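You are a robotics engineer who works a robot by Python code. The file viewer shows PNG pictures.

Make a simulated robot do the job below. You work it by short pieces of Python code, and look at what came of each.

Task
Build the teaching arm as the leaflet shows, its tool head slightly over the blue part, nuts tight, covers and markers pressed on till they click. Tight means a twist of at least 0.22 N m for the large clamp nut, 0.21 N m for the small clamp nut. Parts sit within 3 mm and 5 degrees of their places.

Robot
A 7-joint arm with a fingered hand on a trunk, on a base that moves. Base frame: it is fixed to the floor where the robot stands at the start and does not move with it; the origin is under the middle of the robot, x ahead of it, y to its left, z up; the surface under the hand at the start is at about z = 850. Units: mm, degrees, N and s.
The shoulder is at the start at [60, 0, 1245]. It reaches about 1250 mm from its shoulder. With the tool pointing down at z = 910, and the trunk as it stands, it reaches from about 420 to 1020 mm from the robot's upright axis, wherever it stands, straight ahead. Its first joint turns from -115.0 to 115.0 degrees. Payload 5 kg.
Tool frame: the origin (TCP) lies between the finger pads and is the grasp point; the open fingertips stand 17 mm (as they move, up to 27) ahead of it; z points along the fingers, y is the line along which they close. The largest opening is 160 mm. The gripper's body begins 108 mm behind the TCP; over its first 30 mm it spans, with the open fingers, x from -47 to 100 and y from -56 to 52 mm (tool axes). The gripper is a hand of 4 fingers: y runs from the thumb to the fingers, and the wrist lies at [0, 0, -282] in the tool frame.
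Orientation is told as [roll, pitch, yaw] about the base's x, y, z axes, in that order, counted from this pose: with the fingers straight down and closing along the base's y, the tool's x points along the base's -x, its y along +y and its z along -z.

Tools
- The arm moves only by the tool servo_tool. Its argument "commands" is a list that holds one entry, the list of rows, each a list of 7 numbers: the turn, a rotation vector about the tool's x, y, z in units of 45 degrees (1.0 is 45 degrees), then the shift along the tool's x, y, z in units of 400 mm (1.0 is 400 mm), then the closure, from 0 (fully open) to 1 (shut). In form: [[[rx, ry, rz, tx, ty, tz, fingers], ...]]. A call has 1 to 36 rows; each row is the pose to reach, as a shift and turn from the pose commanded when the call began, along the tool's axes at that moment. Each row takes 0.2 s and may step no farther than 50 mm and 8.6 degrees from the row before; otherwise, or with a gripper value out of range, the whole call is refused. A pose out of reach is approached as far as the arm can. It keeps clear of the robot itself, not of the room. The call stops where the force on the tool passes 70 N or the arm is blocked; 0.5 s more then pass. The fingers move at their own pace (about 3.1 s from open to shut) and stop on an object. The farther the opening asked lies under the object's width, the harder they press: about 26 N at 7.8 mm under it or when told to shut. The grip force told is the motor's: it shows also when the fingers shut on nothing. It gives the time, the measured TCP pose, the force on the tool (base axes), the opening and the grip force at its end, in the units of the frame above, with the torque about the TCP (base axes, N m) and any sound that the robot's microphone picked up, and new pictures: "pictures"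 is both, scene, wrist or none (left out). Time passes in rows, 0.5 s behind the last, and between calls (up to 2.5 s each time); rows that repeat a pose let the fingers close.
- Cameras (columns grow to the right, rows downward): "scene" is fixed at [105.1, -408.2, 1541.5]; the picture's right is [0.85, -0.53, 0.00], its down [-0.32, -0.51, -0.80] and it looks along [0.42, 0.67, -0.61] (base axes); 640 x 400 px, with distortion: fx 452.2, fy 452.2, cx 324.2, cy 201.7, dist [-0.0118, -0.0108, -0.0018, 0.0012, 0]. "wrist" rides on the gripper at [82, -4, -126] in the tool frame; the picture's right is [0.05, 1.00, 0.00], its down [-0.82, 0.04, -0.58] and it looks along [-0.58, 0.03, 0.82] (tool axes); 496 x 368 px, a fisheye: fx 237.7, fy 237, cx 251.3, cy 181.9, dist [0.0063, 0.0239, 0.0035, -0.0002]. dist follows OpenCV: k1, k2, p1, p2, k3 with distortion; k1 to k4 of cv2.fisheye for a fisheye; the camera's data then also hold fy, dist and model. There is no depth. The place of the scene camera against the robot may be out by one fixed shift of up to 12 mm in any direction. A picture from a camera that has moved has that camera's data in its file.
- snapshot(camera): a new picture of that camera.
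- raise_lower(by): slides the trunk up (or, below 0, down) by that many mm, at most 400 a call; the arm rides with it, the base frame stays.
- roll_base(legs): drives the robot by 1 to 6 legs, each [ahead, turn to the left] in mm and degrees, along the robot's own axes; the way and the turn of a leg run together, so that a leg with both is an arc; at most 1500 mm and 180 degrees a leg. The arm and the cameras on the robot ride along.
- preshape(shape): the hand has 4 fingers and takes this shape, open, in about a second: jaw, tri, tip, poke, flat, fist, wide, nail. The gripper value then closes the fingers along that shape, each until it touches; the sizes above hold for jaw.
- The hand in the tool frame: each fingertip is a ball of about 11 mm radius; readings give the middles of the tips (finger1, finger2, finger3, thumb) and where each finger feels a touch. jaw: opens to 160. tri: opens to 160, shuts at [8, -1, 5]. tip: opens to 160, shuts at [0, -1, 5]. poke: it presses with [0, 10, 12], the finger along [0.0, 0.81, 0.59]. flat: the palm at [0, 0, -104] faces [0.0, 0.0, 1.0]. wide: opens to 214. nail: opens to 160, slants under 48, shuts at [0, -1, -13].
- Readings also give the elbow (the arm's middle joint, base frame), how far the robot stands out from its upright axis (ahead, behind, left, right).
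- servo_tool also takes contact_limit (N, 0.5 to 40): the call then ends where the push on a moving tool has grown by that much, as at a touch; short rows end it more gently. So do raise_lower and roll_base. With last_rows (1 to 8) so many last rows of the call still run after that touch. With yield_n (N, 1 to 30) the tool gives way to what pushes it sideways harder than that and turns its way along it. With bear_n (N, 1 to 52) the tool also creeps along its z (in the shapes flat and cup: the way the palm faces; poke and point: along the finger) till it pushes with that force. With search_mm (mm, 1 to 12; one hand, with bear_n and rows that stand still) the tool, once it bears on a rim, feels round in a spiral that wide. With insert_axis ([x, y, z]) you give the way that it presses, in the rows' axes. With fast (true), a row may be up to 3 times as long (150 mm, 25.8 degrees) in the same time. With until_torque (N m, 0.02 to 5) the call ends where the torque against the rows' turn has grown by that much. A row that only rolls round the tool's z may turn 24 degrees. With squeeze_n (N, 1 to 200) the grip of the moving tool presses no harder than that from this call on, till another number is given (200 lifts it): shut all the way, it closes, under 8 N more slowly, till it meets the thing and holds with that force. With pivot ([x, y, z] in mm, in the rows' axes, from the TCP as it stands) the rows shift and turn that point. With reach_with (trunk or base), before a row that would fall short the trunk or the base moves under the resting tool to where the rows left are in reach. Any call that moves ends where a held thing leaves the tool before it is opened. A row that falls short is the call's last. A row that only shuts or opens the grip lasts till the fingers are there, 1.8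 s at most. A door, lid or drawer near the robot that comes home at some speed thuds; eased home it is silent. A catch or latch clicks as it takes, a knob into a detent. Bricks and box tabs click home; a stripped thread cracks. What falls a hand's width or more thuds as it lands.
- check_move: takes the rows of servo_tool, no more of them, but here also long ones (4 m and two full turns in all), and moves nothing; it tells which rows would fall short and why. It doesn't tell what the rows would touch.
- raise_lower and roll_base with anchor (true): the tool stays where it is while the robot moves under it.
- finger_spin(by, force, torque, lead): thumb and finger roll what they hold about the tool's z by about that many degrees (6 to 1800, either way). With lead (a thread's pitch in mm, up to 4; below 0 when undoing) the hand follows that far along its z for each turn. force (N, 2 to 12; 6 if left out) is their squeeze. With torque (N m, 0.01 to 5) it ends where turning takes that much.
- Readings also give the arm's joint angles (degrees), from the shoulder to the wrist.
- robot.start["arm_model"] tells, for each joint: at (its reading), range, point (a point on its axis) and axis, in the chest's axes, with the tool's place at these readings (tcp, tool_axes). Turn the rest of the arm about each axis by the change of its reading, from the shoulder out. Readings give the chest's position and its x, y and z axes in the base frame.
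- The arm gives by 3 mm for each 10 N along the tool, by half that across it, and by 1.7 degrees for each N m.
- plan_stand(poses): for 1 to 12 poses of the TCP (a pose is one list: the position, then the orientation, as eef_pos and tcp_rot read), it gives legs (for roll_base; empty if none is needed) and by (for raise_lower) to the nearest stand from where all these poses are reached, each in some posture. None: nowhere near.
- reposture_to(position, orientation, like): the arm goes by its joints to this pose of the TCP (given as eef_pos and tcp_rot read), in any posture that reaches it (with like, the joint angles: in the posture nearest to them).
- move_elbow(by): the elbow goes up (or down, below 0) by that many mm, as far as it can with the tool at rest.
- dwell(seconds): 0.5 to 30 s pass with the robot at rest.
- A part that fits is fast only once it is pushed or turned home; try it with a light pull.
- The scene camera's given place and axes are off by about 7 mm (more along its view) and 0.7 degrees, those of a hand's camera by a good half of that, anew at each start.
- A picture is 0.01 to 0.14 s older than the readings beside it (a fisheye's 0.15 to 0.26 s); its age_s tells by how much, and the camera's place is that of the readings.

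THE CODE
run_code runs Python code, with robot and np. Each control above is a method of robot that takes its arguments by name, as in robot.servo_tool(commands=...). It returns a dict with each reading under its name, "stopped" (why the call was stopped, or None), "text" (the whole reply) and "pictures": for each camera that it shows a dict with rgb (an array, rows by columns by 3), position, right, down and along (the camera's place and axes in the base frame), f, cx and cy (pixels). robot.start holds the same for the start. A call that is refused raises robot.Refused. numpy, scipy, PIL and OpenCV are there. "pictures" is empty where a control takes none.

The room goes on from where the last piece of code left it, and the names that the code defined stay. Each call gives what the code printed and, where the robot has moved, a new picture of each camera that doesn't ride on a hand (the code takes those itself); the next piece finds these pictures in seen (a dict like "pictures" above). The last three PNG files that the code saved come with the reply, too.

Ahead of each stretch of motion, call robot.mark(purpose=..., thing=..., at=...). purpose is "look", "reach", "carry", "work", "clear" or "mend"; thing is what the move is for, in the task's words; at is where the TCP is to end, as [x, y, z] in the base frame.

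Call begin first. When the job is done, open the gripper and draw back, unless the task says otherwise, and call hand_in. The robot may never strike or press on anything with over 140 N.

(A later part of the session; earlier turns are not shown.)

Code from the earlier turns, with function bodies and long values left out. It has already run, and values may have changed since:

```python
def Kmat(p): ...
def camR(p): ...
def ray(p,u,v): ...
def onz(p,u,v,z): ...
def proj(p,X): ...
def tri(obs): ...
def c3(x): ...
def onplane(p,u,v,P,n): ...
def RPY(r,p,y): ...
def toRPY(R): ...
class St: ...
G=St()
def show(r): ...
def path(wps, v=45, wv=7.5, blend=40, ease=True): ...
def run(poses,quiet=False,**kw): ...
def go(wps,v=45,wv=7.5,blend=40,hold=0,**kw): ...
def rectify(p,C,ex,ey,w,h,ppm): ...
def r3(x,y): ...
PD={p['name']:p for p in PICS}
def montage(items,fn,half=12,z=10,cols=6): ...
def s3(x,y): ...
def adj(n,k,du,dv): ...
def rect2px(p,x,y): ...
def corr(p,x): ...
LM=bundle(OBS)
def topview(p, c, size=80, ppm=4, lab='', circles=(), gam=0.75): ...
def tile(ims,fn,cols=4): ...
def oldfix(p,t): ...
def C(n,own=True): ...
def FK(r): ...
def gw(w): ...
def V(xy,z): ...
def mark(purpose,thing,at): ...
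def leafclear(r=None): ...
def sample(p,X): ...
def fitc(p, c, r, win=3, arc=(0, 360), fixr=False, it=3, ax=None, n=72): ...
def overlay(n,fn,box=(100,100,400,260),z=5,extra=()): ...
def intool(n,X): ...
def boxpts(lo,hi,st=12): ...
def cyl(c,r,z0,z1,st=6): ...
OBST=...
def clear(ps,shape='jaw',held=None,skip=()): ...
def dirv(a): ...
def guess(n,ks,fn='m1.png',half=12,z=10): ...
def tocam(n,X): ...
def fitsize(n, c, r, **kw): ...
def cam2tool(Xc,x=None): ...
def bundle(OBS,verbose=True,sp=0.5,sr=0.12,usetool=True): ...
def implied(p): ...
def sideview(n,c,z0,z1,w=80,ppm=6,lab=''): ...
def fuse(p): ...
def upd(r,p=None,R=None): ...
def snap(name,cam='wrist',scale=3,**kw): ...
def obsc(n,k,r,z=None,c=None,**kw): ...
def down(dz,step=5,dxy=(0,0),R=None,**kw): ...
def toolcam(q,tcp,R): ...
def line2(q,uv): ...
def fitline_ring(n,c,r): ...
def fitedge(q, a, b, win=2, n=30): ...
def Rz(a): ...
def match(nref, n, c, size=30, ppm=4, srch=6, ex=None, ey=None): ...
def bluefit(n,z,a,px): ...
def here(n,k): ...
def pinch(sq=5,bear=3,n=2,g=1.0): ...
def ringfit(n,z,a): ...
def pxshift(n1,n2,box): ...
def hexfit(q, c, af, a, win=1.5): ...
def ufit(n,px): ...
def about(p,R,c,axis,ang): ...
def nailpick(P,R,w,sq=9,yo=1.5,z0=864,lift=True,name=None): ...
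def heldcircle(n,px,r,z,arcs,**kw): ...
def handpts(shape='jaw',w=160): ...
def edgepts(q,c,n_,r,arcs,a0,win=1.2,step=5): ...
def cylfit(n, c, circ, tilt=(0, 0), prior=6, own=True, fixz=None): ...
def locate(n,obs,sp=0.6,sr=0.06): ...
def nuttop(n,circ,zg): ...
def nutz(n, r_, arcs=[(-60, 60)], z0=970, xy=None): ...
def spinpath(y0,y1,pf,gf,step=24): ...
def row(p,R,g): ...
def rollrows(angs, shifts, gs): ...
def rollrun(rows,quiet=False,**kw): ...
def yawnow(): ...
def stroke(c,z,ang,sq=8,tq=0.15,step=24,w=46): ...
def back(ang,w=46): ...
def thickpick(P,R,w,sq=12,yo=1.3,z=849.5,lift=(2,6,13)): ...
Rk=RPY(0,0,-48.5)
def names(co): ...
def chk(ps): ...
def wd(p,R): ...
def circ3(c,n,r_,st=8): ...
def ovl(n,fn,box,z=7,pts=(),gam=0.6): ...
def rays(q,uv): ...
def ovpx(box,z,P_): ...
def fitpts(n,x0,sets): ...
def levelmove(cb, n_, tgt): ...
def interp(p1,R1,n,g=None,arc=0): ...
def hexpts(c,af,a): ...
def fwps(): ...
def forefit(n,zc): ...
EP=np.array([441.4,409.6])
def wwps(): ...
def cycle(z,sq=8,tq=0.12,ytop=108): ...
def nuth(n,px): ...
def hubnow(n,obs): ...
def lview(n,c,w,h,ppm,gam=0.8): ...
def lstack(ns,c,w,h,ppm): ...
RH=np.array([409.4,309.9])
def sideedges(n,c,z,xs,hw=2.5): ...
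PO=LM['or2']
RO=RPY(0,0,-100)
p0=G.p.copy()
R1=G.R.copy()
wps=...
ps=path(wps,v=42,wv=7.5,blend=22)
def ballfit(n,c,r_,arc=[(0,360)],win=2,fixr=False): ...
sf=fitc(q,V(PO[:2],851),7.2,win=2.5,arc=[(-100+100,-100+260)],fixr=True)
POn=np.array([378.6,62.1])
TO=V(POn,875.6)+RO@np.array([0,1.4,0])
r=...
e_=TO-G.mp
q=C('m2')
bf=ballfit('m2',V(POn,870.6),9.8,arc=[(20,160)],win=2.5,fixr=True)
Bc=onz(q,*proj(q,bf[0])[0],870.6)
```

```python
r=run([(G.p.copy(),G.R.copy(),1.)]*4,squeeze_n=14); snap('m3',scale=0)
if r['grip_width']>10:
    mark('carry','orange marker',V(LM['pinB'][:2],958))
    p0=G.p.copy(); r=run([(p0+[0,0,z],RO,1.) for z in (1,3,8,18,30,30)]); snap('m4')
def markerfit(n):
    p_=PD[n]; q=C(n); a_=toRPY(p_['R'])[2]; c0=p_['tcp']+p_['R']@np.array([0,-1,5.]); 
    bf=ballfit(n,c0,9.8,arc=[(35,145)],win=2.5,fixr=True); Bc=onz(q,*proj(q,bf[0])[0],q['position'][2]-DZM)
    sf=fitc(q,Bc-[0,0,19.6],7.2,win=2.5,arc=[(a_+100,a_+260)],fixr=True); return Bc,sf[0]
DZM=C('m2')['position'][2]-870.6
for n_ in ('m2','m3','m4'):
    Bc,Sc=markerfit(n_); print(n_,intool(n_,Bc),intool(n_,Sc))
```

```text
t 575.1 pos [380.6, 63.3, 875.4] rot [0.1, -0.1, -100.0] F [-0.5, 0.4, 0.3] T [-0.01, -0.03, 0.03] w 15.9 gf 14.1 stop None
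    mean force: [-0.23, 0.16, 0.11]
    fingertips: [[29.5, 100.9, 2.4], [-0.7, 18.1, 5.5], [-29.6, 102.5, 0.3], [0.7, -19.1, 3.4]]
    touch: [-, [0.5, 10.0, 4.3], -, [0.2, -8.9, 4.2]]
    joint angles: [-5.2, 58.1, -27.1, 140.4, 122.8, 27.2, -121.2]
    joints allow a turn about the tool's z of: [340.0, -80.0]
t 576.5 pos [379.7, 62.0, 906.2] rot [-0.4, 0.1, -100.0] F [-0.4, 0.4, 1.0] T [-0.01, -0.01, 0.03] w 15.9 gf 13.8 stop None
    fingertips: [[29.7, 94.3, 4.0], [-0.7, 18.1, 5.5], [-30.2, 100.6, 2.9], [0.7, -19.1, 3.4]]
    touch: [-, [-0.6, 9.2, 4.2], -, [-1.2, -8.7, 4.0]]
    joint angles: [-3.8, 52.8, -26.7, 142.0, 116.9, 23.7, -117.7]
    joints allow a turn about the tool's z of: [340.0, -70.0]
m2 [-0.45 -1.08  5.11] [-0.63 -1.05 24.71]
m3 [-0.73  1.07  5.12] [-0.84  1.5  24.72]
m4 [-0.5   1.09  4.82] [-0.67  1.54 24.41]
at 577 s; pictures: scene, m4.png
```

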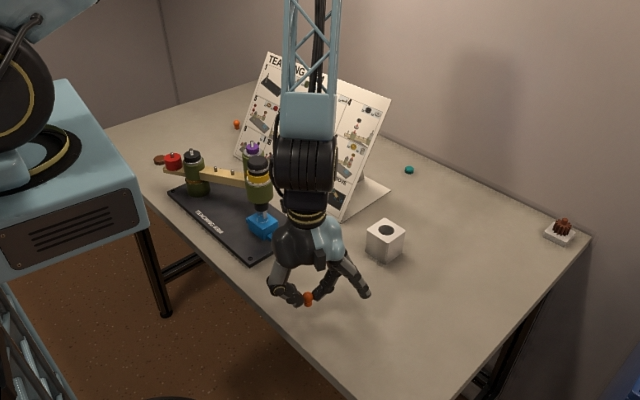

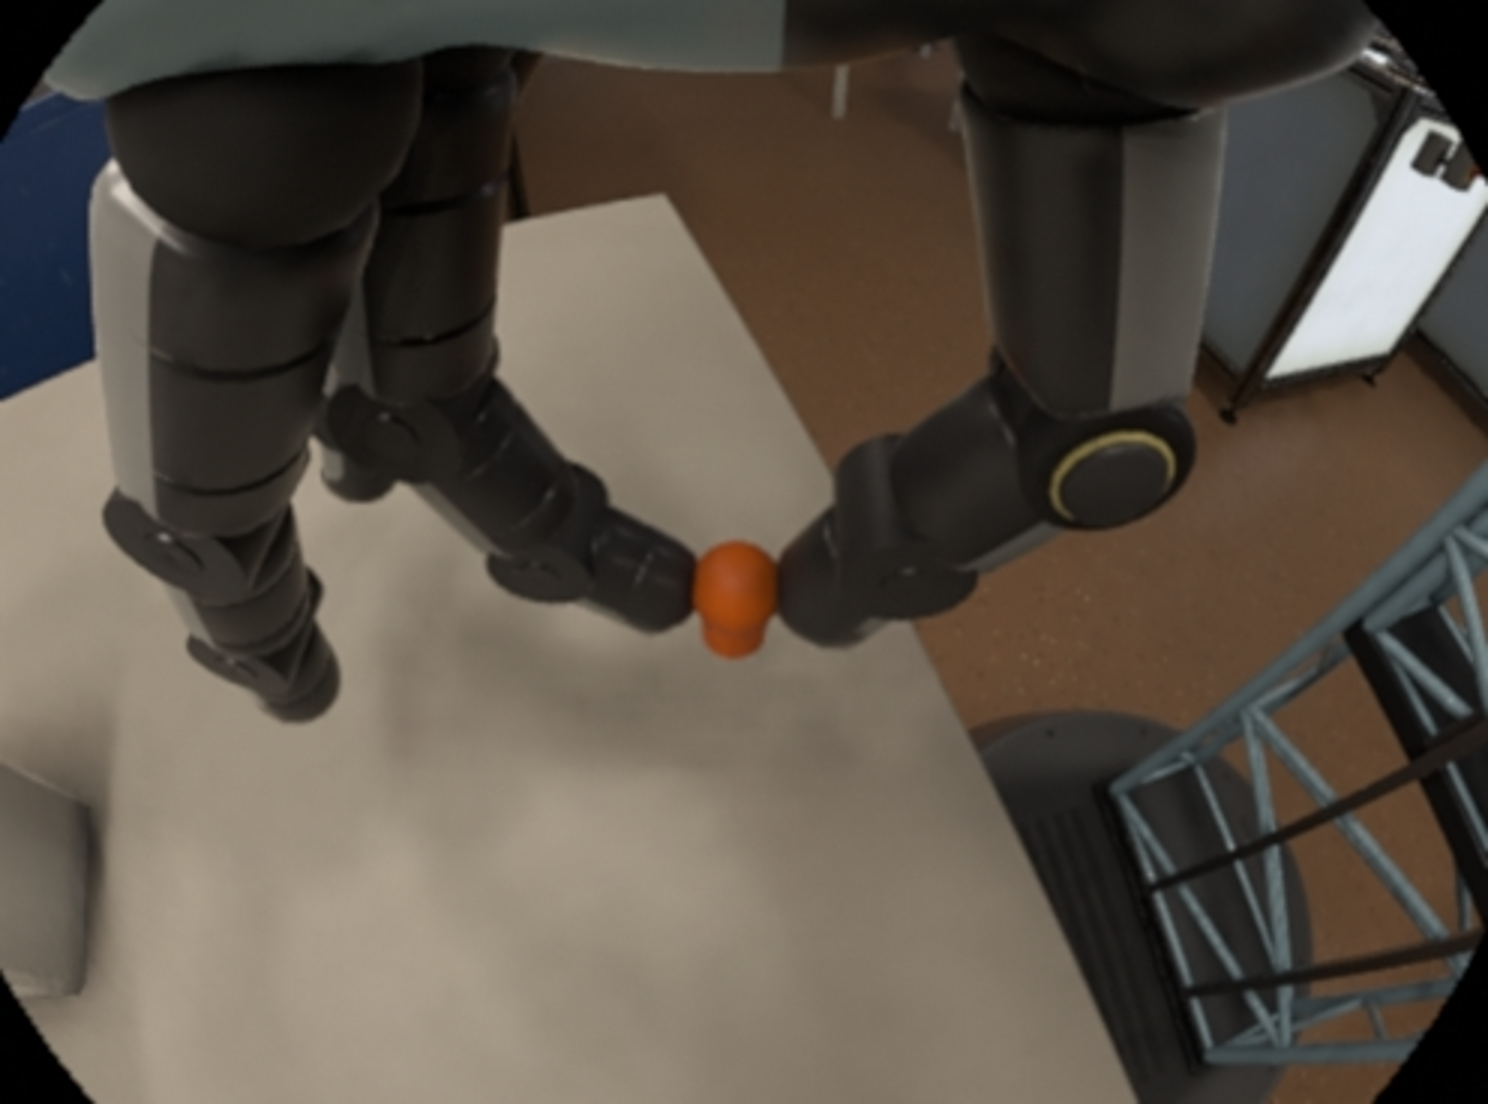

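```python
LM['or2_old']=LM.pop('or2'); OBST.pop('or2'); Rk=RPY(0,0,-48.6)
stT=np.array([-0.7,1.5,24.6]); HM=V(LM['pinB'][:2],950.5)-Rk@stT
wps=[(V((405,70),1000),RPY(0,0,-95),1.),(V((435,200),1102),RPY(0,0,-78),1.),(V((412,390),1104),RPY(0,0,-54),1.),(V(HM[:2],1085),Rk,1.),(HM+[0,0,20],Rk,1.)]
ps=path(wps,v=42,wv=7,blend=40)+[(HM+[0,0,z],Rk,1.) for z in (12,5,1.5,0,0,0)]
for a,b,g_ in ps[:-4]: print(a.round(0),round(wd(a,b)),clear([(a,b,gw(20))],'tip',held=cyl((0,1),10,-5,25)))
chk(ps)
```

```text
[385.  64. 928.] 392 {'stand': 59}
[396.  67. 967.] 388 {'stand': 83}
[ 406.   81. 1003.] 386 {'stand': 114}
[ 414.  109. 1031.] 385 {'fore': 113}
[ 421.  141. 1056.] 387 {'fore': 106}
[ 429.  173. 1080.] 393 {'fore': 77}
[ 432.  209. 1098.] 399 {'fore': 51}
[ 429.  249. 1103.] 402 {'epost': 113, 'fore': 34}
[ 424.  290. 1103.] 407 {'epost': 78, 'fore': 26}
[ 419.  330. 1103.] 416 {'epost': 54, 'fore': 26}
[ 414.  370. 1103.] 428 {'leaflet': 117, 'epost': 51, 'fore': 38}
[ 409.  409. 1098.] 442 {'leaflet': 113, 'epost': 42, 'fore': 54}
[ 403.  443. 1079.] 456 {'leaflet': 103, 'post': 98, 'epost': 28, 'fore': 78}
[ 401.  452. 1040.] 460 {'leaflet': 83, 'post': 66, 'link': 82, 'epost': 5, 'reds': 119, 'fore': 55}
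[ 401.  452. 1007.] 463 {'leaflet': 67, 'post': 45, 'link': 49, 'epost': 3, 'plate': 118, 'reds': 102, 'fore': 39, 'foot': 114}
[401. 452. 995.] 465 {'leaflet': 61, 'post': 41, 'blue': 113, 'link': 37, 'epost': 3, 'plate': 106, 'reds': 98, 'fore': 39, 'foot': 113}
[401. 452. 987.] 466 {'leaflet': 57, 'post': 37, 'blue': 108, 'link': 29, 'epost': 3, 'plate': 98, 'reds': 96, 'fore': 39, 'foot': 113}
[401. 452. 980.] 467 {'leaflet': 53, 'post': 35, 'blue': 103, 'link': 22, 'epost': 4, 'plate': 91, 'reds': 95, 'fore': 39, 'foot': 113}
every row is in reach
fingertips at the last pose, as now bent (base frame): [[454.0, 537.0, 972.0], [416.0, 464.0, 969.0], [498.0, 495.0, 973.0], [389.0, 439.0, 971.0]]
at 577 s; pictures: scene
```

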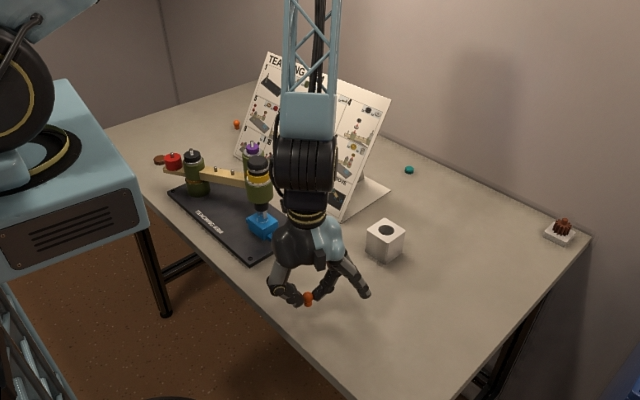

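```python
r=run(ps); snap('m5')
```

```text
t 581.0 pos [402.1, 452.7, 976.2] rot [0.5, 0.0, -48.8] F [0.8, -0.5, -0.1] T [0.02, 0.03, 0.01] w 15.9 gf 13.9 stop None
    mean force: [-0.38, -0.21, -0.02]
    fingertips: [[29.7, 94.3, 4.0], [0.1, 18.5, 5.5], [-30.2, 100.6, 2.9], [0.7, -19.1, 3.4]]
    touch: [-, [-0.2, 9.7, 4.3], -, [-0.4, -9.0, 3.4]]
    joint angles: [-39.5, 39.1, -7.7, 132.6, 31.0, 9.4, -33.8]
    joints allow a turn about the tool's z of: [250.0, -240.0]
at 581 s; pictures: scene, m5.png
```

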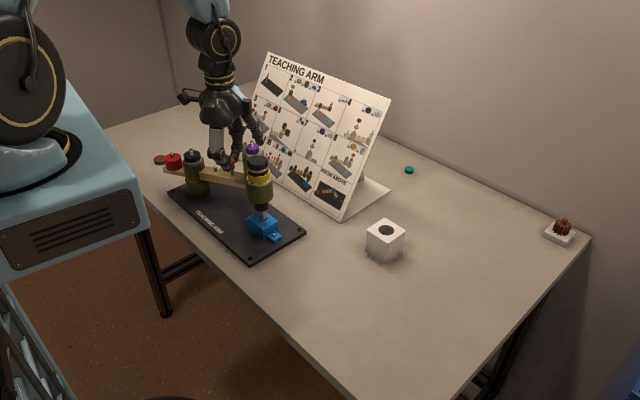

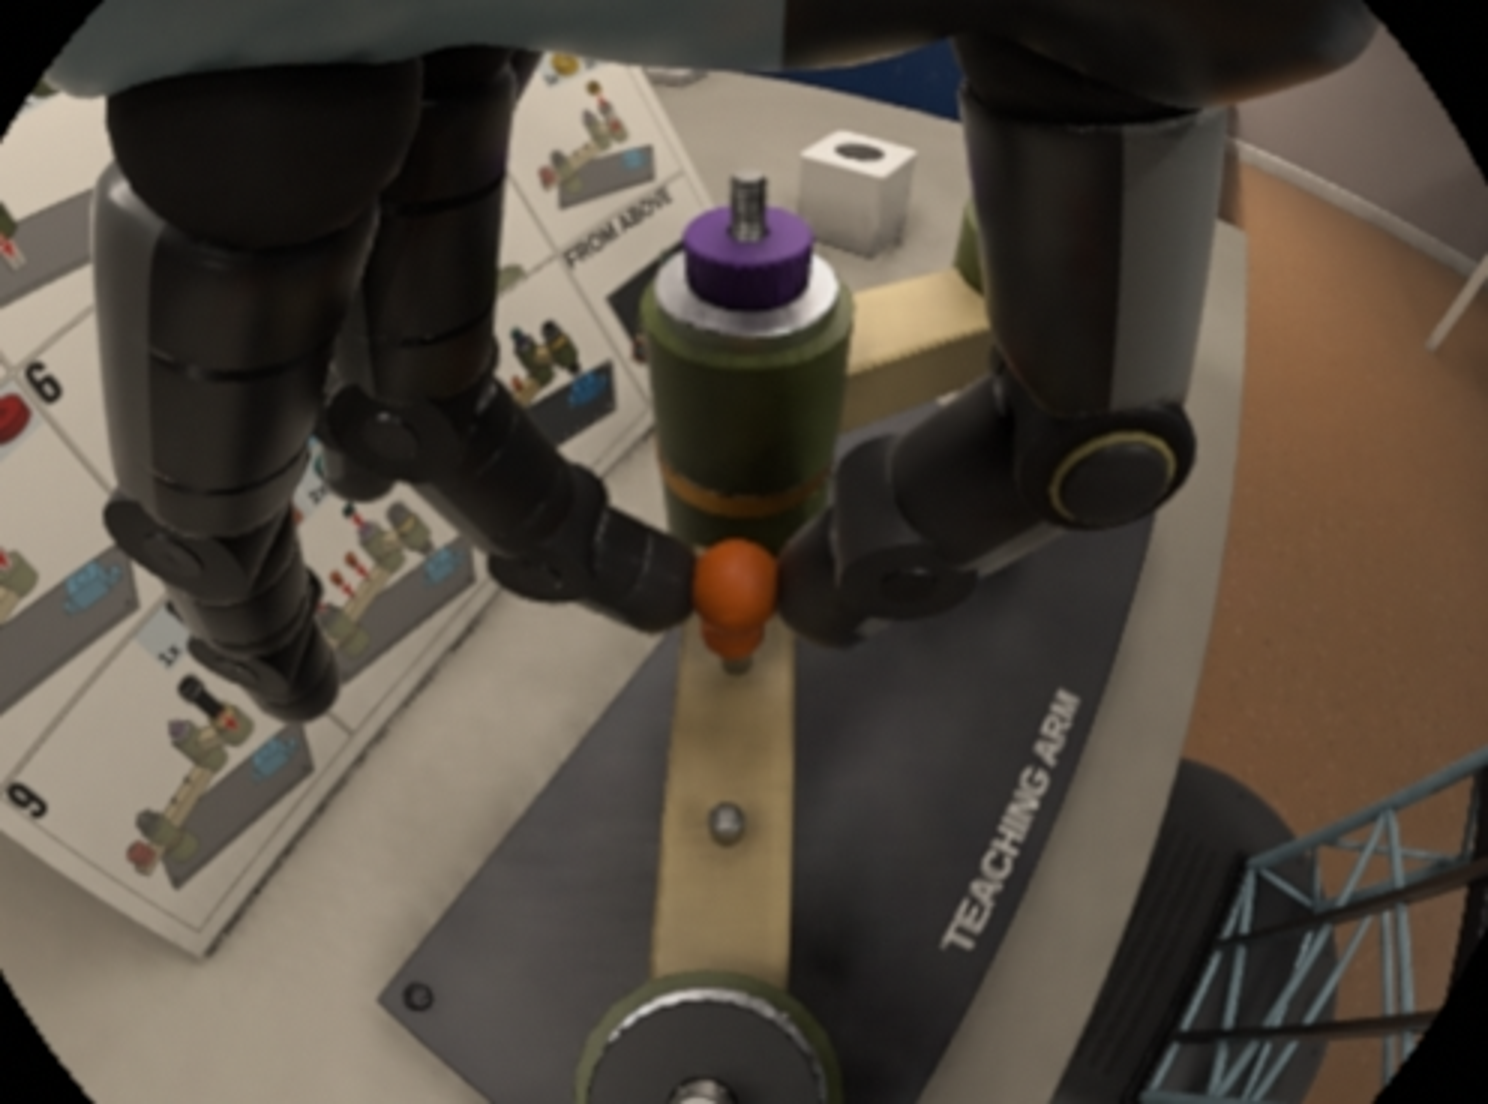

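```python
import inspect
print(G.p,G.mp,G.g,toRPY(G.R))
print(LM)
```

```text
[402.29 452.97 976.42] [402.29 452.97 976.42] 1.0 [  0.45  -0.06 -48.72]
{'teal1': array([860.57, 339.53, 862.06]), 'blue': array([912.46, 215.54, 887.47]), 'bluehole': array([877.63, 202.92, 862.27]), 'hexU': array([648.83, -71.85, 893.76]), 'upin1': array([593.39, -87.33, 885.81]), 'upin2': array([550.71, -99.71, 886.11]), 'tail': array([702.93, -56.98, 902.91]), 'epost': array([ 495.56, -115.49,  975.67]), 'washL': array([490.53, 807.37, 856.52]), 'ringN': array([432.8 , -25.  , 858.47]), 'nut': array([510.7 , -19.79, 863.82]), 'or1': array([557.8, 807.3, 870.8]), 'post': array([336.24, 529.88, 985.32]), 'pin1': array([401.96, 347.71, 878.18]), 'pin2': array([417.08, 273.29, 878.07]), 'sc1': array([280.6 , 562.18, 865.03]), 'sc2': array([413.49, 589.49, 864.95]), 'sc4': array([345.69, 243.38, 864.94]), 'TL': array([ 627.42,  693.6 , 1117.55]), 'g21': array([ 617.04,  475.98, 1014.35]), 'g22': array([574.08, 465.6 , 939.16]), 'g31': array([ 638.59,  377.68, 1015.31]), 'g32': array([596.48, 367.38, 939.87]), 'g12': array([551.02, 564.2 , 938.56]), 'g02': array([527.38, 660.43, 939.09]), 'g01': array([ 570.49,  671.02, 1014.1 ]), 'sleeve': array([782.63, 711.66, 888.59]), 'teal2': array([756., 556., 863.]), 'brown': array([296.43, 732.73, 864.93]), 'sc3': array([478.98, 270.35, 865.2 ]), 'g11': array([ 600.37,  575.08, 1011.69]), 'txt': array([321.67, 372.72, 863.74]), 'tailpin': array([300.1, 572.1, 963.4]), 'pinA': array([374.2, 486.1, 945.5]), 'pinB': array([402.9, 452.8, 945.5]), 'red2_old': array([387.29, 139.06, 864.87]), 'estud': array([ 441.7,  409.7, 1034.5]), 'rhub': array([ 409.25,  309.55, 1003.  ]), 'ehub': array([ 441.4,  409.6, 1003. ]), 'or2_old': array([378.6 ,  63.38, 870.85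])}
at 581 s; pictures: none, as the robot has not moved
```

```python
q=hubnow('m5',{'pinA':(727,821),'sc2':(418,997),'estud':(748,178)})
B,S=markerfit('m5'); print(B,S,intool('m5',B),intool('m5',S))
ovl('m5','a.png',(205,105,295,185),z=10,pts=[circ3(S,7.2),circ3(V(LM['pinB'],933),4),circ3(LM['pinB'],4),circ3(B,9.8)])
ovl('m5','b.png',(150,20,350,260),z=4,pts=[circ3(LM['pinA'],4),circ3(V(LM['pinA'],933),4),circ3(V(LM['pinB'],933),4)])
```

```text
DP [-0.19 -0.46  0.76  0.03  0.01  0.03] {'pinA': np.float64(0.4), 'sc2': np.float64(0.4), 'estud': np.float64(0.4)}
[403.75 452.92 970.51] [404.12 453.61 950.91] [-0.99  1.02  5.91] [-0.69  1.6  25.52]
Traceback (most recent call last):
  File "code200", line 3, in <module>
    ovl('m5','a.png',(205,105,295,185),z=10,pts=[circ3(S,7.2),circ3(V(LM['pinB'],933),4),circ3(LM['pinB'],4),circ3(B,9.8)])
                                                 ~~~~~^^^^^^^
TypeError: circ3() missing 1 required positional argument: 'r_'
at 581 s; pictures: none, as the robot has not moved
```

```python
print(DZM)
def cc(c,r,n=40): 
    t=np.linspace(0,2*np.pi,n,endpoint=False); return np.array(c)+r*np.c_[np.cos(t),np.sin(t),0*t]
ovl('m5','a.png',(205,105,295,185),z=10,pts=[cc(S,7.2),cc(V(LM['pinB'],933),4),cc(LM['pinB'],4),cc(B,9.8)])
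ovl('m5','b.png',(150,20,350,260),z=4,pts=[cc(LM['pinA'],4),cc(V(LM['pinA'],933),4),cc(V(LM['pinB'],933),4)])
```

```text
127.40958639696635
at 581 s; pictures: a.png, b.png
```

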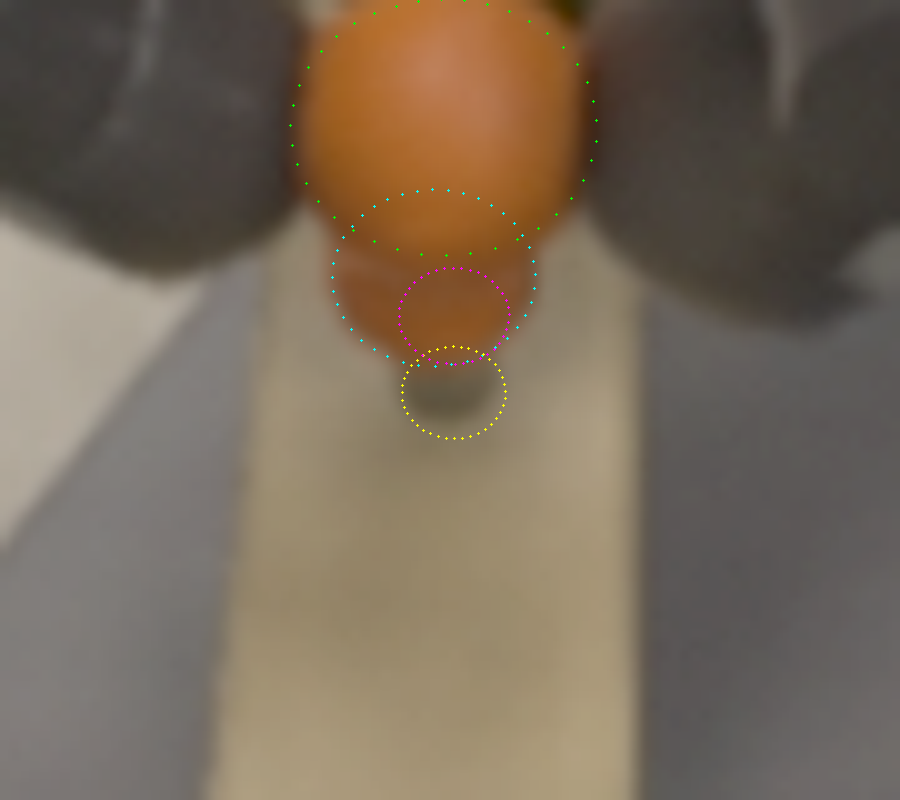

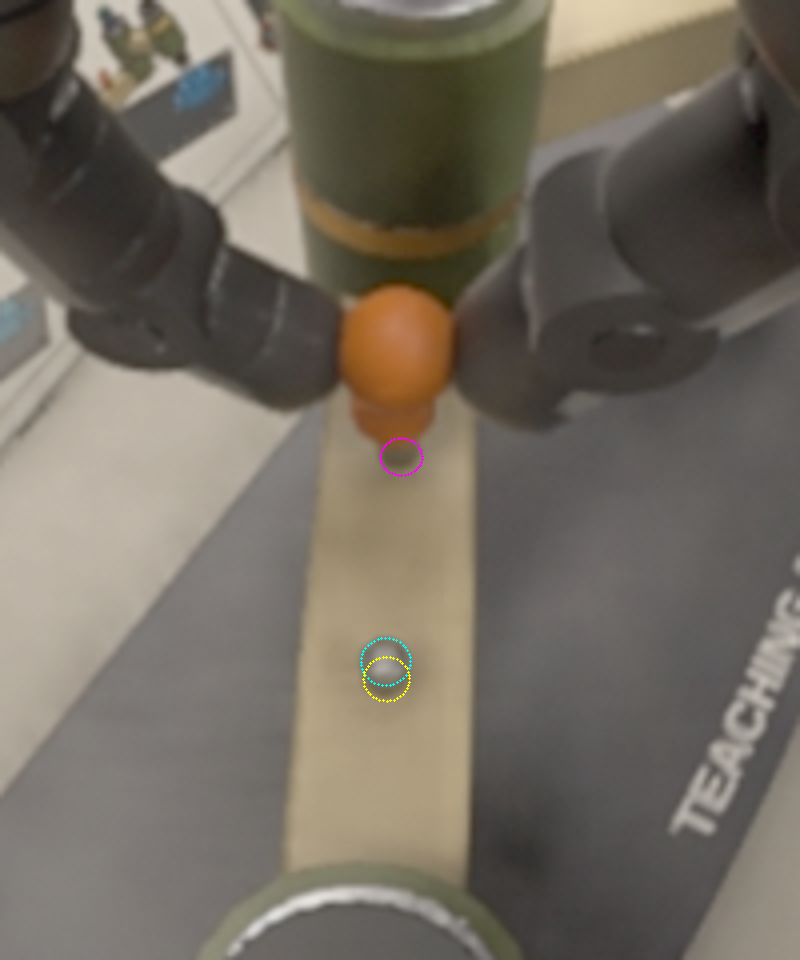

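```python
pf=fitc(q,V(LM['pinB'],933),3.0,win=1.5,arc=[(-48.6+100,-48.6+260)],fixr=True); print(pf)
d=(pf[0]-S)[:2]; print(d)
d=np.clip(d,-1.3,1.3)
mark('work','orange marker onto its pin',V(G.p[:2]+d,958))
r=down(12,step=1.5,dxy=d,contact_limit=2.5)
print(r['text'][:900])
```

```text
(array([403.63, 453.22, 933.  ]), 3.0, 0.2)
[-0.49 -0.39]
t 583.0 pos [402.7, 451.0, 963.3] rot [0.5, 0.0, -48.8] F [0.0, 0.2, -0.3] T [-0.03, -0.02, 0.01] w 15.9 gf 14.2 stop None
    fingertips: [[29.7, 94.3, 4.0], [-0.6, 18.6, 5.9], [-30.2, 100.6, 2.9], [0.7, -19.1, 3.4]]
    touch: [-, [-0.8, 11.5, 4.3], -, [0.1, -8.4, 4.4]]
    joint angles: [-38.3, 40.6, -6.3, 132.4, 31.2, 7.9, -34.1]
    joints allow a turn about the tool's z of: [250.0, -240.0]
t: 583.0
eef_pos: [402.7, 451.0, 963.3]
tcp_rot: [0.5, 0.0, -48.8]
ft_force: [0.0, 0.2, -0.3]
ft_torque: [-0.03, -0.02, 0.01]
grip_width: 15.9
grasp_force: 14.2
shape: tip
fingertips: [[29.7, 94.3, 4.0], [-0.6, 18.6, 5.9], [-30.2, 100.6, 2.9], [0.7, -19.1, 3.4]]
touch: [-, [-0.8, 11.5, 4.3], -, [0.1, -8.4, 4.4]]
joint angles: [-38.3, 40.6, -6.3, 132.4, 31.2, 7.9, -34.1]
elbow: [301.8, 414.5, 1697.5]
joints allow a turn about the tool's z of: [250.0, -240.0]
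trunk travel left (down, up): [-700.0, 290.0]
robot x, y, heading: [-23.2, 171.9, 4.6]
stands out: [563.0, 310.0, 354.0, 350.0]
chest position: [-23.9, 169.7, 1345.4]
chest axes: [[0.9968, 0.0799, -0.0002], [-0.0799, 0.9968, -0.0002], [0.0002, 0.0002, 1.0]]
at 583 s; pictures: scene
```

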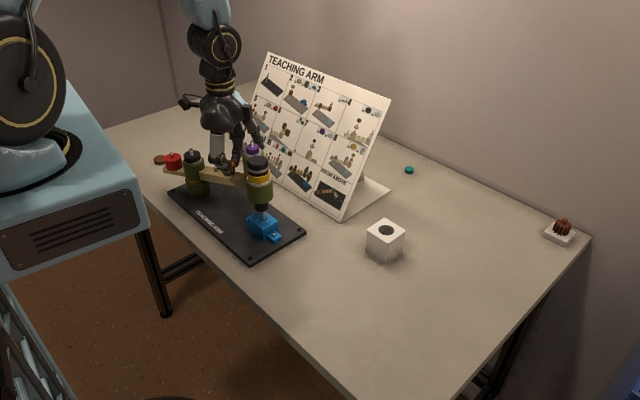

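```python
snap('m6'); print(G.p,G.mp)
B,S=markerfit('m6'); print(B,S,intool('m6',B),intool('m6',S))
ovl('m6','a.png',(205,105,295,185),z=10,pts=[cc(S,7.2),cc(V(pf[0],933),3),cc(B,9.8)])
```

```text
[401.85 451.28 963.86] [401.85 451.28 963.86]
[403.6  451.21 958.81] [404.16 451.68 939.21] [-1.2   1.23  5.07] [-1.18  1.8  24.67]
at 583 s; pictures: m6.png, a.png
```

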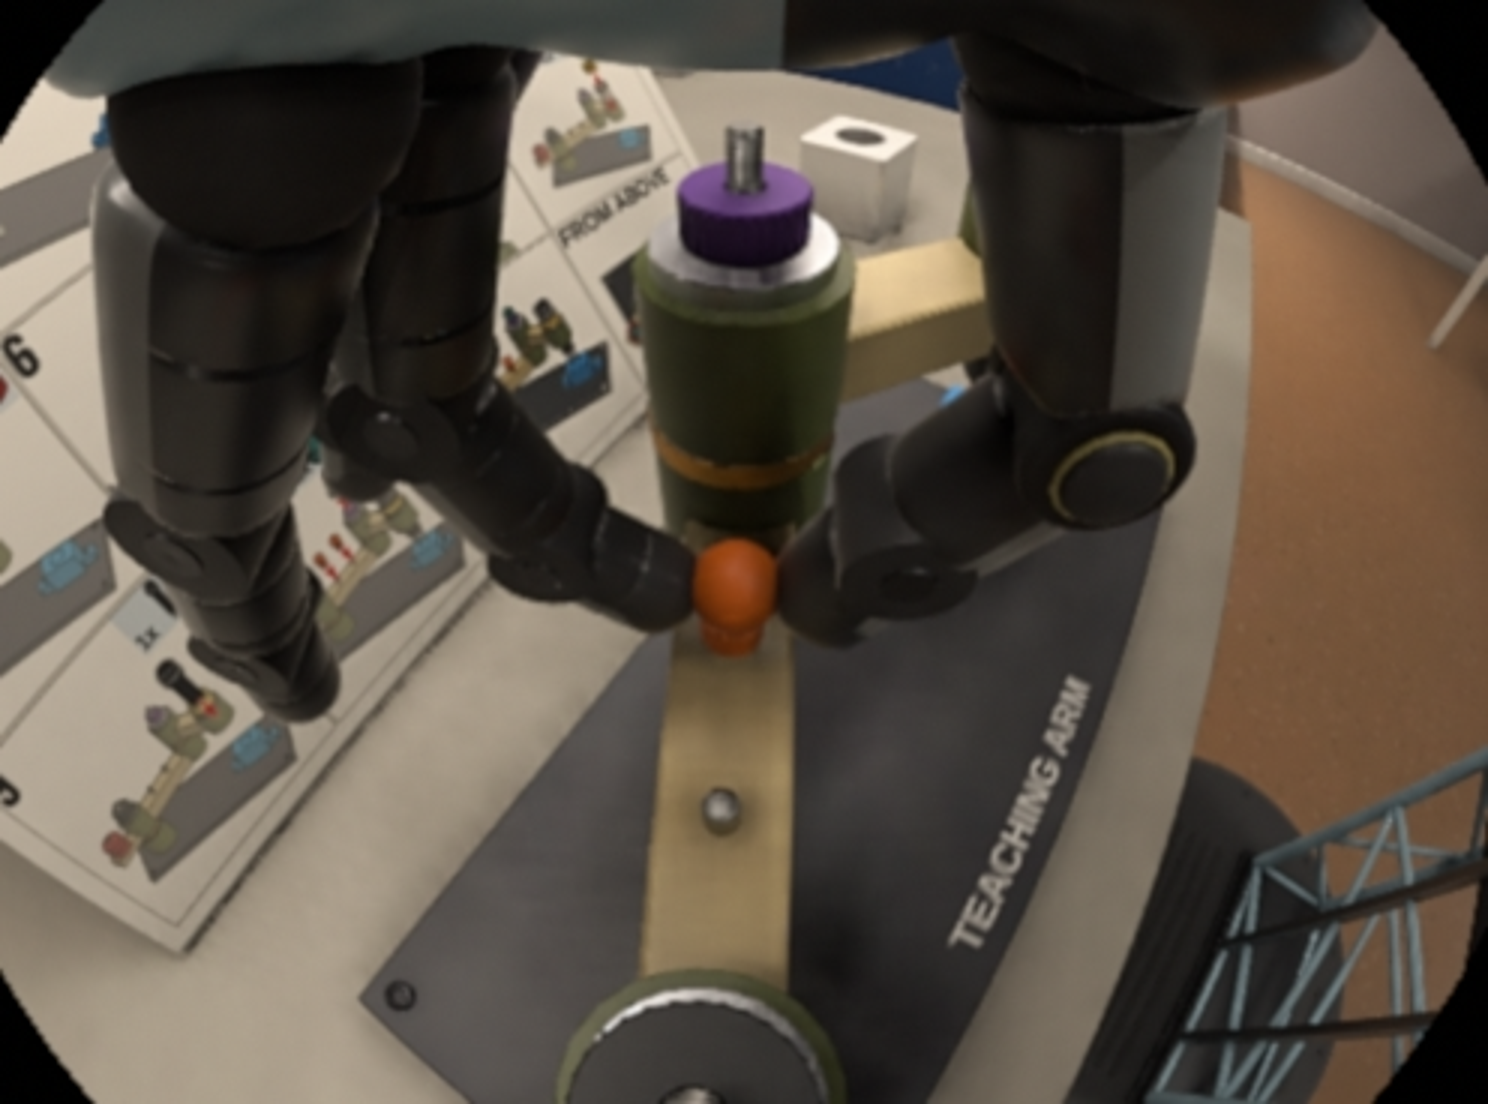

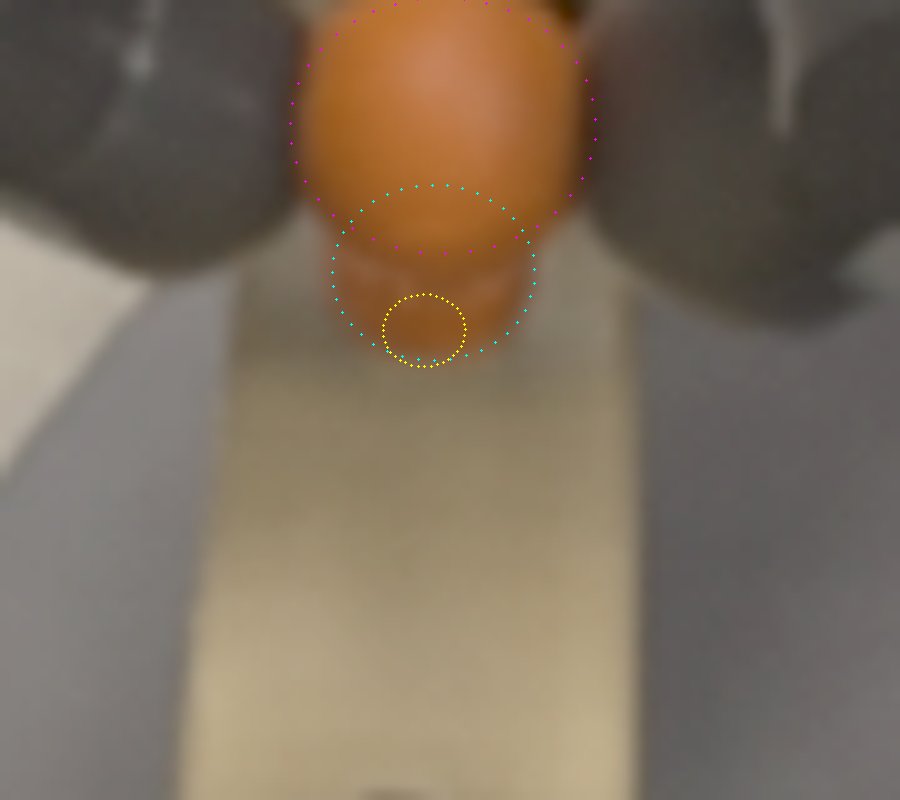

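```python
def snd(r): 
    return [l for l in r['text'].split('\n') if 'sound' in l.lower() or 'click' in l.lower() or 'heard' in l.lower()]
r=down(9,step=1.5,dxy=(-0.2,0.6),contact_limit=8,squeeze_n=22)
print(snd(r)); print(r.keys())
```

```text
t 584.8 pos [403.2, 452.5, 959.0] rot [0.5, 0.1, -48.8] F [1.0, -2.1, 1.9] T [0.0, 0.03, 0.01] w 16.2 gf 21.6 stop stopped in row 6: the force on the tool changed by as much as was asked; the commanded pose now lies on the row's line, as far along as the tool got
    fingertips: [[29.7, 94.3, 4.0], [-0.6, 18.6, 5.9], [-30.2, 100.6, 2.9], [0.1, -17.8, 3.3]]
    touch: [-, [0.3, 10.4, 3.8], -, [0.3, -7.3, 2.2]]
    joint angles: [-37.9, 41.1, -5.9, 132.2, 31.1, 7.5, -34.1]
    joints allow a turn about the tool's z of: [250.0, -240.0]
    heard: snap
    stopped in row 6: the force on the tool changed by as much as was asked; the commanded pose now lies on the row's line, as far along as the tool got
['heard: snap']
dict_keys(['stopped', 'text', 't', 'eef_pos', 'tcp_rot', 'ft_force', 'ft_torque', 'grip_width', 'grasp_force', 'shape', 'fingertips', 'touch', 'joint angles', 'elbow', "joints allow a turn about the tool's z of", 'trunk travel left (down, up)', 'robot x, y, heading', 'stands out', 'chest position', 'chest axes', 'heard', 'stopped in row 6', 'pictures'])
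at 585 s; pictures: scene
```

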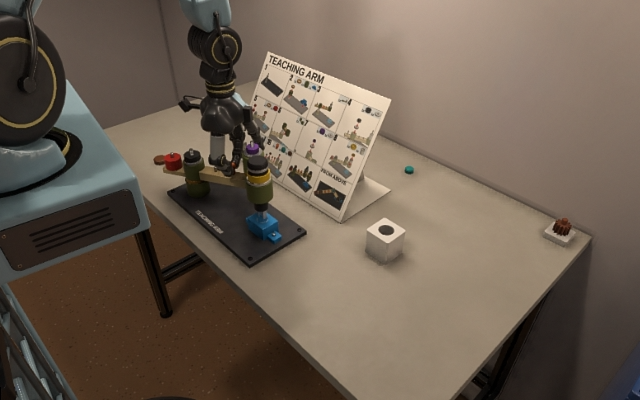

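```python
print(G.p,G.mp)
p0=G.p.copy()
r=run([(p0+[0,0,z],G.R,1.0) for z in (0.6,1.2,1.8,2.4,3.0,3.6)],contact_limit=4.5)
print(snd(r),G.p,G.mp)
snap('m7'); B,S=markerfit('m7'); print(B,S,intool('m7',B))
```

```text
[402.65 452.14 959.71] [402.65 452.14 959.71]
t 586.3 pos [403.2, 452.6, 959.2] rot [0.5, 0.0, -48.8] F [1.3, -2.1, 0.7] T [-0.02, -0.02, -0.02] w 15.8 gf 21.7 stop stopped in row 5: the force on the tool changed by as much as was asked; the commanded pose now lies on the row's line, as far along as the tool got
    fingertips: [[29.7, 94.3, 4.0], [-0.6, 18.6, 5.9], [-30.2, 100.6, 2.9], [0.1, -17.8, 3.3]]
    touch: [-, [-0.7, 11.7, 2.6], -, [-0.4, -8.1, 3.3]]
    joint angles: [-37.9, 41.1, -5.9, 132.2, 31.1, 7.5, -34.1]
    joints allow a turn about the tool's z of: [250.0, -240.0]
    stopped in row 5: the force on the tool changed by as much as was asked; the commanded pose now lies on the row's line, as far along as the tool got
[] [402.69 452.26 959.81] [402.69 452.26 959.81]
[404.73 452.74 954.73] [404.64 452.91 935.13] [-1.38  1.95  4.95]
at 586 s; pictures: scene, m7.png
```

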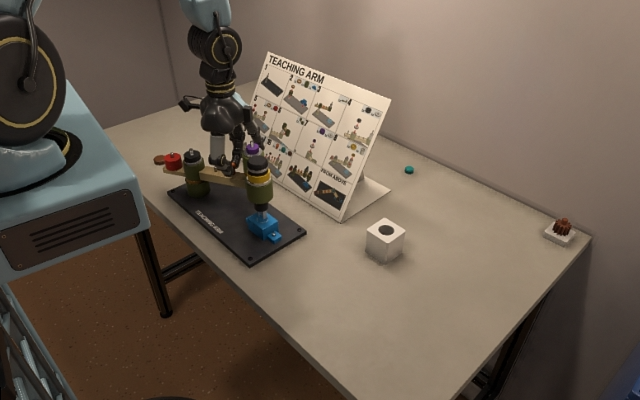

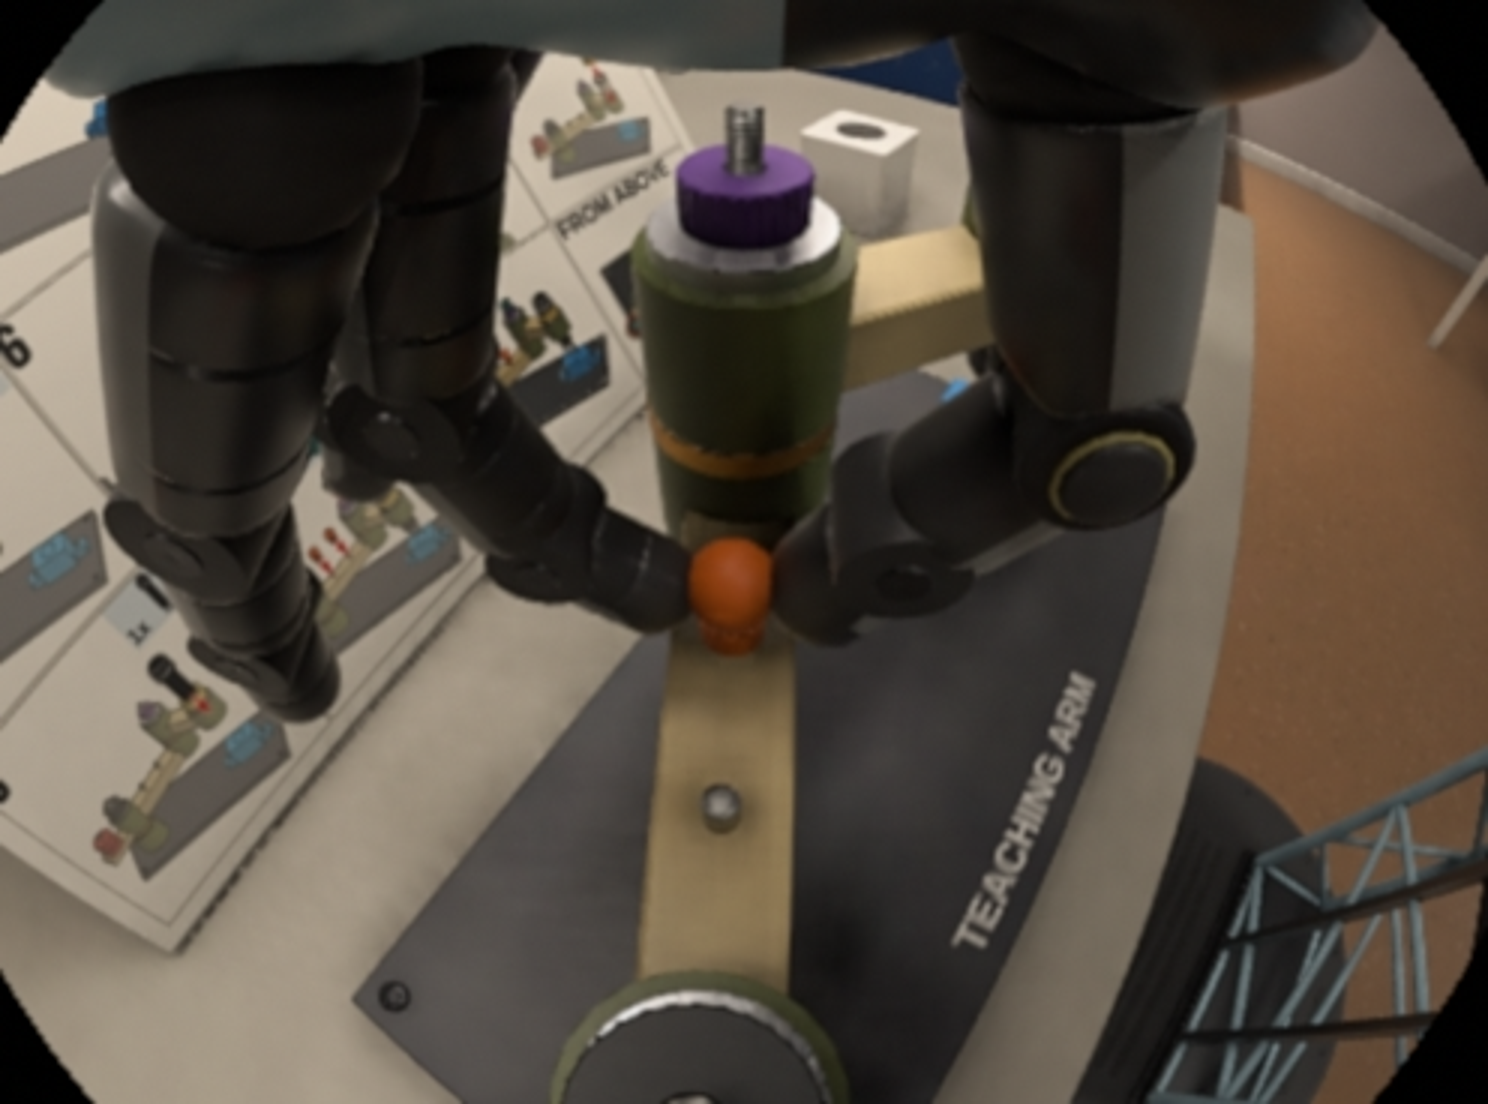

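```python
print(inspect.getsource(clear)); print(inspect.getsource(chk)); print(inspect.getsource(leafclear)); print(OBST)
print(toRPY(Rk))
OR1=np.array([557.8,807.3]); 
H=V(OR1,912)+Rk@np.array([0,1.4,0])
p0=G.p.copy()
wps=[(p0+[0,0,45],Rk,gw(36)),(V((400,560),1050),Rk,gw(36)),(V((440,770),1020),Rk,gw(36)),(H+[-15,5,45],Rk,gw(34)),(H,Rk,gw(32))]
ps=path(wps,v=45,blend=45); print(len(ps)); print([round(wd(p,R)) for p,R,g in ps]); print(clear(ps,'tip')); print(chk(ps))
```

```text
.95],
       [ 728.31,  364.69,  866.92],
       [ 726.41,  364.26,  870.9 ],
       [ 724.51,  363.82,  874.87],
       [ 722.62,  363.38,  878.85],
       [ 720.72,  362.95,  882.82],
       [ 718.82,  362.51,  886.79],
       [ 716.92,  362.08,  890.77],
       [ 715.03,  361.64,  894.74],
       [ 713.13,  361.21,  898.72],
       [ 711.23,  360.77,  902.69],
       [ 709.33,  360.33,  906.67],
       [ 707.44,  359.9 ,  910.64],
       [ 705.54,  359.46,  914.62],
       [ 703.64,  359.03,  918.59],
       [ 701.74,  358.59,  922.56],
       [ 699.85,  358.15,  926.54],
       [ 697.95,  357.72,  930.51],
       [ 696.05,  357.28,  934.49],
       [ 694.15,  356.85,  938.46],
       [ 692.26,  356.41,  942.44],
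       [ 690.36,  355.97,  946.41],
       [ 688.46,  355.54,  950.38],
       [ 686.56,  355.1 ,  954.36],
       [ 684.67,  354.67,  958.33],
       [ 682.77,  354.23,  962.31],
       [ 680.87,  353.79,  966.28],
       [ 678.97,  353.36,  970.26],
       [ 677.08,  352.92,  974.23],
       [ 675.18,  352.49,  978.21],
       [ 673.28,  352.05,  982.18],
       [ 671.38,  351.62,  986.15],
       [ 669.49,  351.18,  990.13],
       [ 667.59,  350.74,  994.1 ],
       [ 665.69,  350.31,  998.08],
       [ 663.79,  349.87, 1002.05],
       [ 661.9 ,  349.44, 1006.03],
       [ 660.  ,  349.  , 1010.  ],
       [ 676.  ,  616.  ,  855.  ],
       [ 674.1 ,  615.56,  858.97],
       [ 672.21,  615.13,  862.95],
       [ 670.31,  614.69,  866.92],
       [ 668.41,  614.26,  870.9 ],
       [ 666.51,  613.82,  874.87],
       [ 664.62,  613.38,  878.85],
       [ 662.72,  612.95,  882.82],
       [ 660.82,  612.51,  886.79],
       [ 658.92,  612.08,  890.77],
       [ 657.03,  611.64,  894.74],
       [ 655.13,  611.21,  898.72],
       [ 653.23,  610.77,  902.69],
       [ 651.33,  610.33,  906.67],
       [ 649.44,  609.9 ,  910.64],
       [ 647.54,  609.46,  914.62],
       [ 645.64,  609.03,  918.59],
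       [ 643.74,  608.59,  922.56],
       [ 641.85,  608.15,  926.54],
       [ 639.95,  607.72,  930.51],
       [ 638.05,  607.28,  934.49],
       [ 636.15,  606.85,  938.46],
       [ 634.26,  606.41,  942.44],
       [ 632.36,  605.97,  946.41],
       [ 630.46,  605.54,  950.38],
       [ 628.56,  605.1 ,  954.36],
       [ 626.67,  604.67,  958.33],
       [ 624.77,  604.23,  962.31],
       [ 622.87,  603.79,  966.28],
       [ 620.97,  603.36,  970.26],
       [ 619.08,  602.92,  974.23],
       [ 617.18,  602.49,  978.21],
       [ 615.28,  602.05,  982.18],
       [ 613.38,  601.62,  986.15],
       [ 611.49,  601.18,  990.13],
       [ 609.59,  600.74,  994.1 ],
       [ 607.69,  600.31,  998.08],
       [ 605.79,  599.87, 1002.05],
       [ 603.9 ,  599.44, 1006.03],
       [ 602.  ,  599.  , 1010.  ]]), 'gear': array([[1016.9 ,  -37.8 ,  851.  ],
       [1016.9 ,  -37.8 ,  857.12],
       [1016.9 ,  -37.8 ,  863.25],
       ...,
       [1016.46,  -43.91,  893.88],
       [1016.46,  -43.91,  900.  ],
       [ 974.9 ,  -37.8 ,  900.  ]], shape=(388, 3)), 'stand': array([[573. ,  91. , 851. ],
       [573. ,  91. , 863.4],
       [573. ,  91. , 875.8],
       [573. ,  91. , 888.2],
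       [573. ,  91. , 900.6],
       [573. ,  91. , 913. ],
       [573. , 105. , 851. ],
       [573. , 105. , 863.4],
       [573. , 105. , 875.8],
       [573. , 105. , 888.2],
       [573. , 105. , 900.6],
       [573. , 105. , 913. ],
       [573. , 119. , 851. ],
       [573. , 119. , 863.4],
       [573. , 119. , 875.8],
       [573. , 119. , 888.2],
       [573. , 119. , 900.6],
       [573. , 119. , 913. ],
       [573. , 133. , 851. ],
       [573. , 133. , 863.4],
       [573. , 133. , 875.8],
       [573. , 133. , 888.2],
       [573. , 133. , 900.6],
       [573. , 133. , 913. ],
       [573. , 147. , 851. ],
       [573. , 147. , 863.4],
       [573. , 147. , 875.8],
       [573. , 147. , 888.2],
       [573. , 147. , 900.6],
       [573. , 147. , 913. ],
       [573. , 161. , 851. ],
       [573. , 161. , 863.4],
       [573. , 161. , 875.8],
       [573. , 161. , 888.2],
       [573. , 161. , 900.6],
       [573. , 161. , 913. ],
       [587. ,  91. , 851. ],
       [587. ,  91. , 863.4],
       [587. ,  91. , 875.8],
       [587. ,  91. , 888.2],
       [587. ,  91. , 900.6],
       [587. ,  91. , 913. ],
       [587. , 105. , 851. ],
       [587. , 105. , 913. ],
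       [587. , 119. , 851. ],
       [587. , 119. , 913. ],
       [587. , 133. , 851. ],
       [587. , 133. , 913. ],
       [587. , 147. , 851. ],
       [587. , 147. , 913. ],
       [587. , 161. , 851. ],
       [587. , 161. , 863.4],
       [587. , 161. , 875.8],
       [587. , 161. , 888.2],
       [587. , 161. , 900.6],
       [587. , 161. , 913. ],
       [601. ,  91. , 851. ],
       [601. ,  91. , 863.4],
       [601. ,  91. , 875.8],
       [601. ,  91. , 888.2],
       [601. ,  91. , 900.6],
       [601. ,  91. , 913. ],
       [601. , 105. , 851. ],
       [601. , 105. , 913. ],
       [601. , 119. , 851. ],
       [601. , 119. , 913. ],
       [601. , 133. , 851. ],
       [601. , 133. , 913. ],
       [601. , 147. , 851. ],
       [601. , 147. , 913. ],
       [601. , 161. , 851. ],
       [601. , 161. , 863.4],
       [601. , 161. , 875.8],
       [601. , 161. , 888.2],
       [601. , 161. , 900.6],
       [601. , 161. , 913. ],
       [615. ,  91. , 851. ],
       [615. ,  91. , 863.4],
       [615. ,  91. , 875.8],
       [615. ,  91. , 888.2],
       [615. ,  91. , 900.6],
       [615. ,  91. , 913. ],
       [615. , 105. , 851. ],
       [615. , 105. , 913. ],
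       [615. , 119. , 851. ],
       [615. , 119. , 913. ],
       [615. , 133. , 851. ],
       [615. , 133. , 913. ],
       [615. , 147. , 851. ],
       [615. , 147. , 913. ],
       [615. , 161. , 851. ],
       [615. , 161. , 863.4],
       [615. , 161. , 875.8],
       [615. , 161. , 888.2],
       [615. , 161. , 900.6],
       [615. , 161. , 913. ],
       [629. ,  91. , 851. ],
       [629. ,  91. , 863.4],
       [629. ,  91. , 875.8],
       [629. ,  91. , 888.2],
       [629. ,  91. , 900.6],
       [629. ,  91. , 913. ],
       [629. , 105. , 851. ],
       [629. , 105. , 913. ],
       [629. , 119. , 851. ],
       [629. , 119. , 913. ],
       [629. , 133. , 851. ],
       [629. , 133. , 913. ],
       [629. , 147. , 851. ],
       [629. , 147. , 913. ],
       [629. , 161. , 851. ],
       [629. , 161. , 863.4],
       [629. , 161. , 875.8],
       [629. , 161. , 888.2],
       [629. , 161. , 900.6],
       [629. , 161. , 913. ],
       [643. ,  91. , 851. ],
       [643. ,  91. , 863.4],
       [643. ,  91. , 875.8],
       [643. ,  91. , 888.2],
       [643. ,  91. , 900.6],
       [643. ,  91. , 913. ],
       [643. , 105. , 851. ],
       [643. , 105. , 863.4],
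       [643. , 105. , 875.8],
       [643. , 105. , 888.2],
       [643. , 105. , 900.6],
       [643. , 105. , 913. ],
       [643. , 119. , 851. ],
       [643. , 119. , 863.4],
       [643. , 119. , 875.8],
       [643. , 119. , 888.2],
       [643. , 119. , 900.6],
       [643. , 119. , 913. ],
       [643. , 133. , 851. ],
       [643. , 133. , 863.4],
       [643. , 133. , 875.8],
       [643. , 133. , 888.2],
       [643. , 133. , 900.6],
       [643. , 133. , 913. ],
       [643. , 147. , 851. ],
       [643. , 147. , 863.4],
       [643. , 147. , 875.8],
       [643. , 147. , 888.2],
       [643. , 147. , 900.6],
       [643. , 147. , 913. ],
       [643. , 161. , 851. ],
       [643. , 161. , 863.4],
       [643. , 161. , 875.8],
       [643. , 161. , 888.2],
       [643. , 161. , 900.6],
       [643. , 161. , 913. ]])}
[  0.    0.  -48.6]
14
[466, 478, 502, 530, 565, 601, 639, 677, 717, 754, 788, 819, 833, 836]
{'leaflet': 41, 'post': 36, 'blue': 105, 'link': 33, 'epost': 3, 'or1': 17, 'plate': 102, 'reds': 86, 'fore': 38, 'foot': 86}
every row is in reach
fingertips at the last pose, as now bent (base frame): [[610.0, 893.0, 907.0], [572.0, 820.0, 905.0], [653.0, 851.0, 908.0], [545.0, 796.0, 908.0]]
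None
at 586 s; pictures: scene
```

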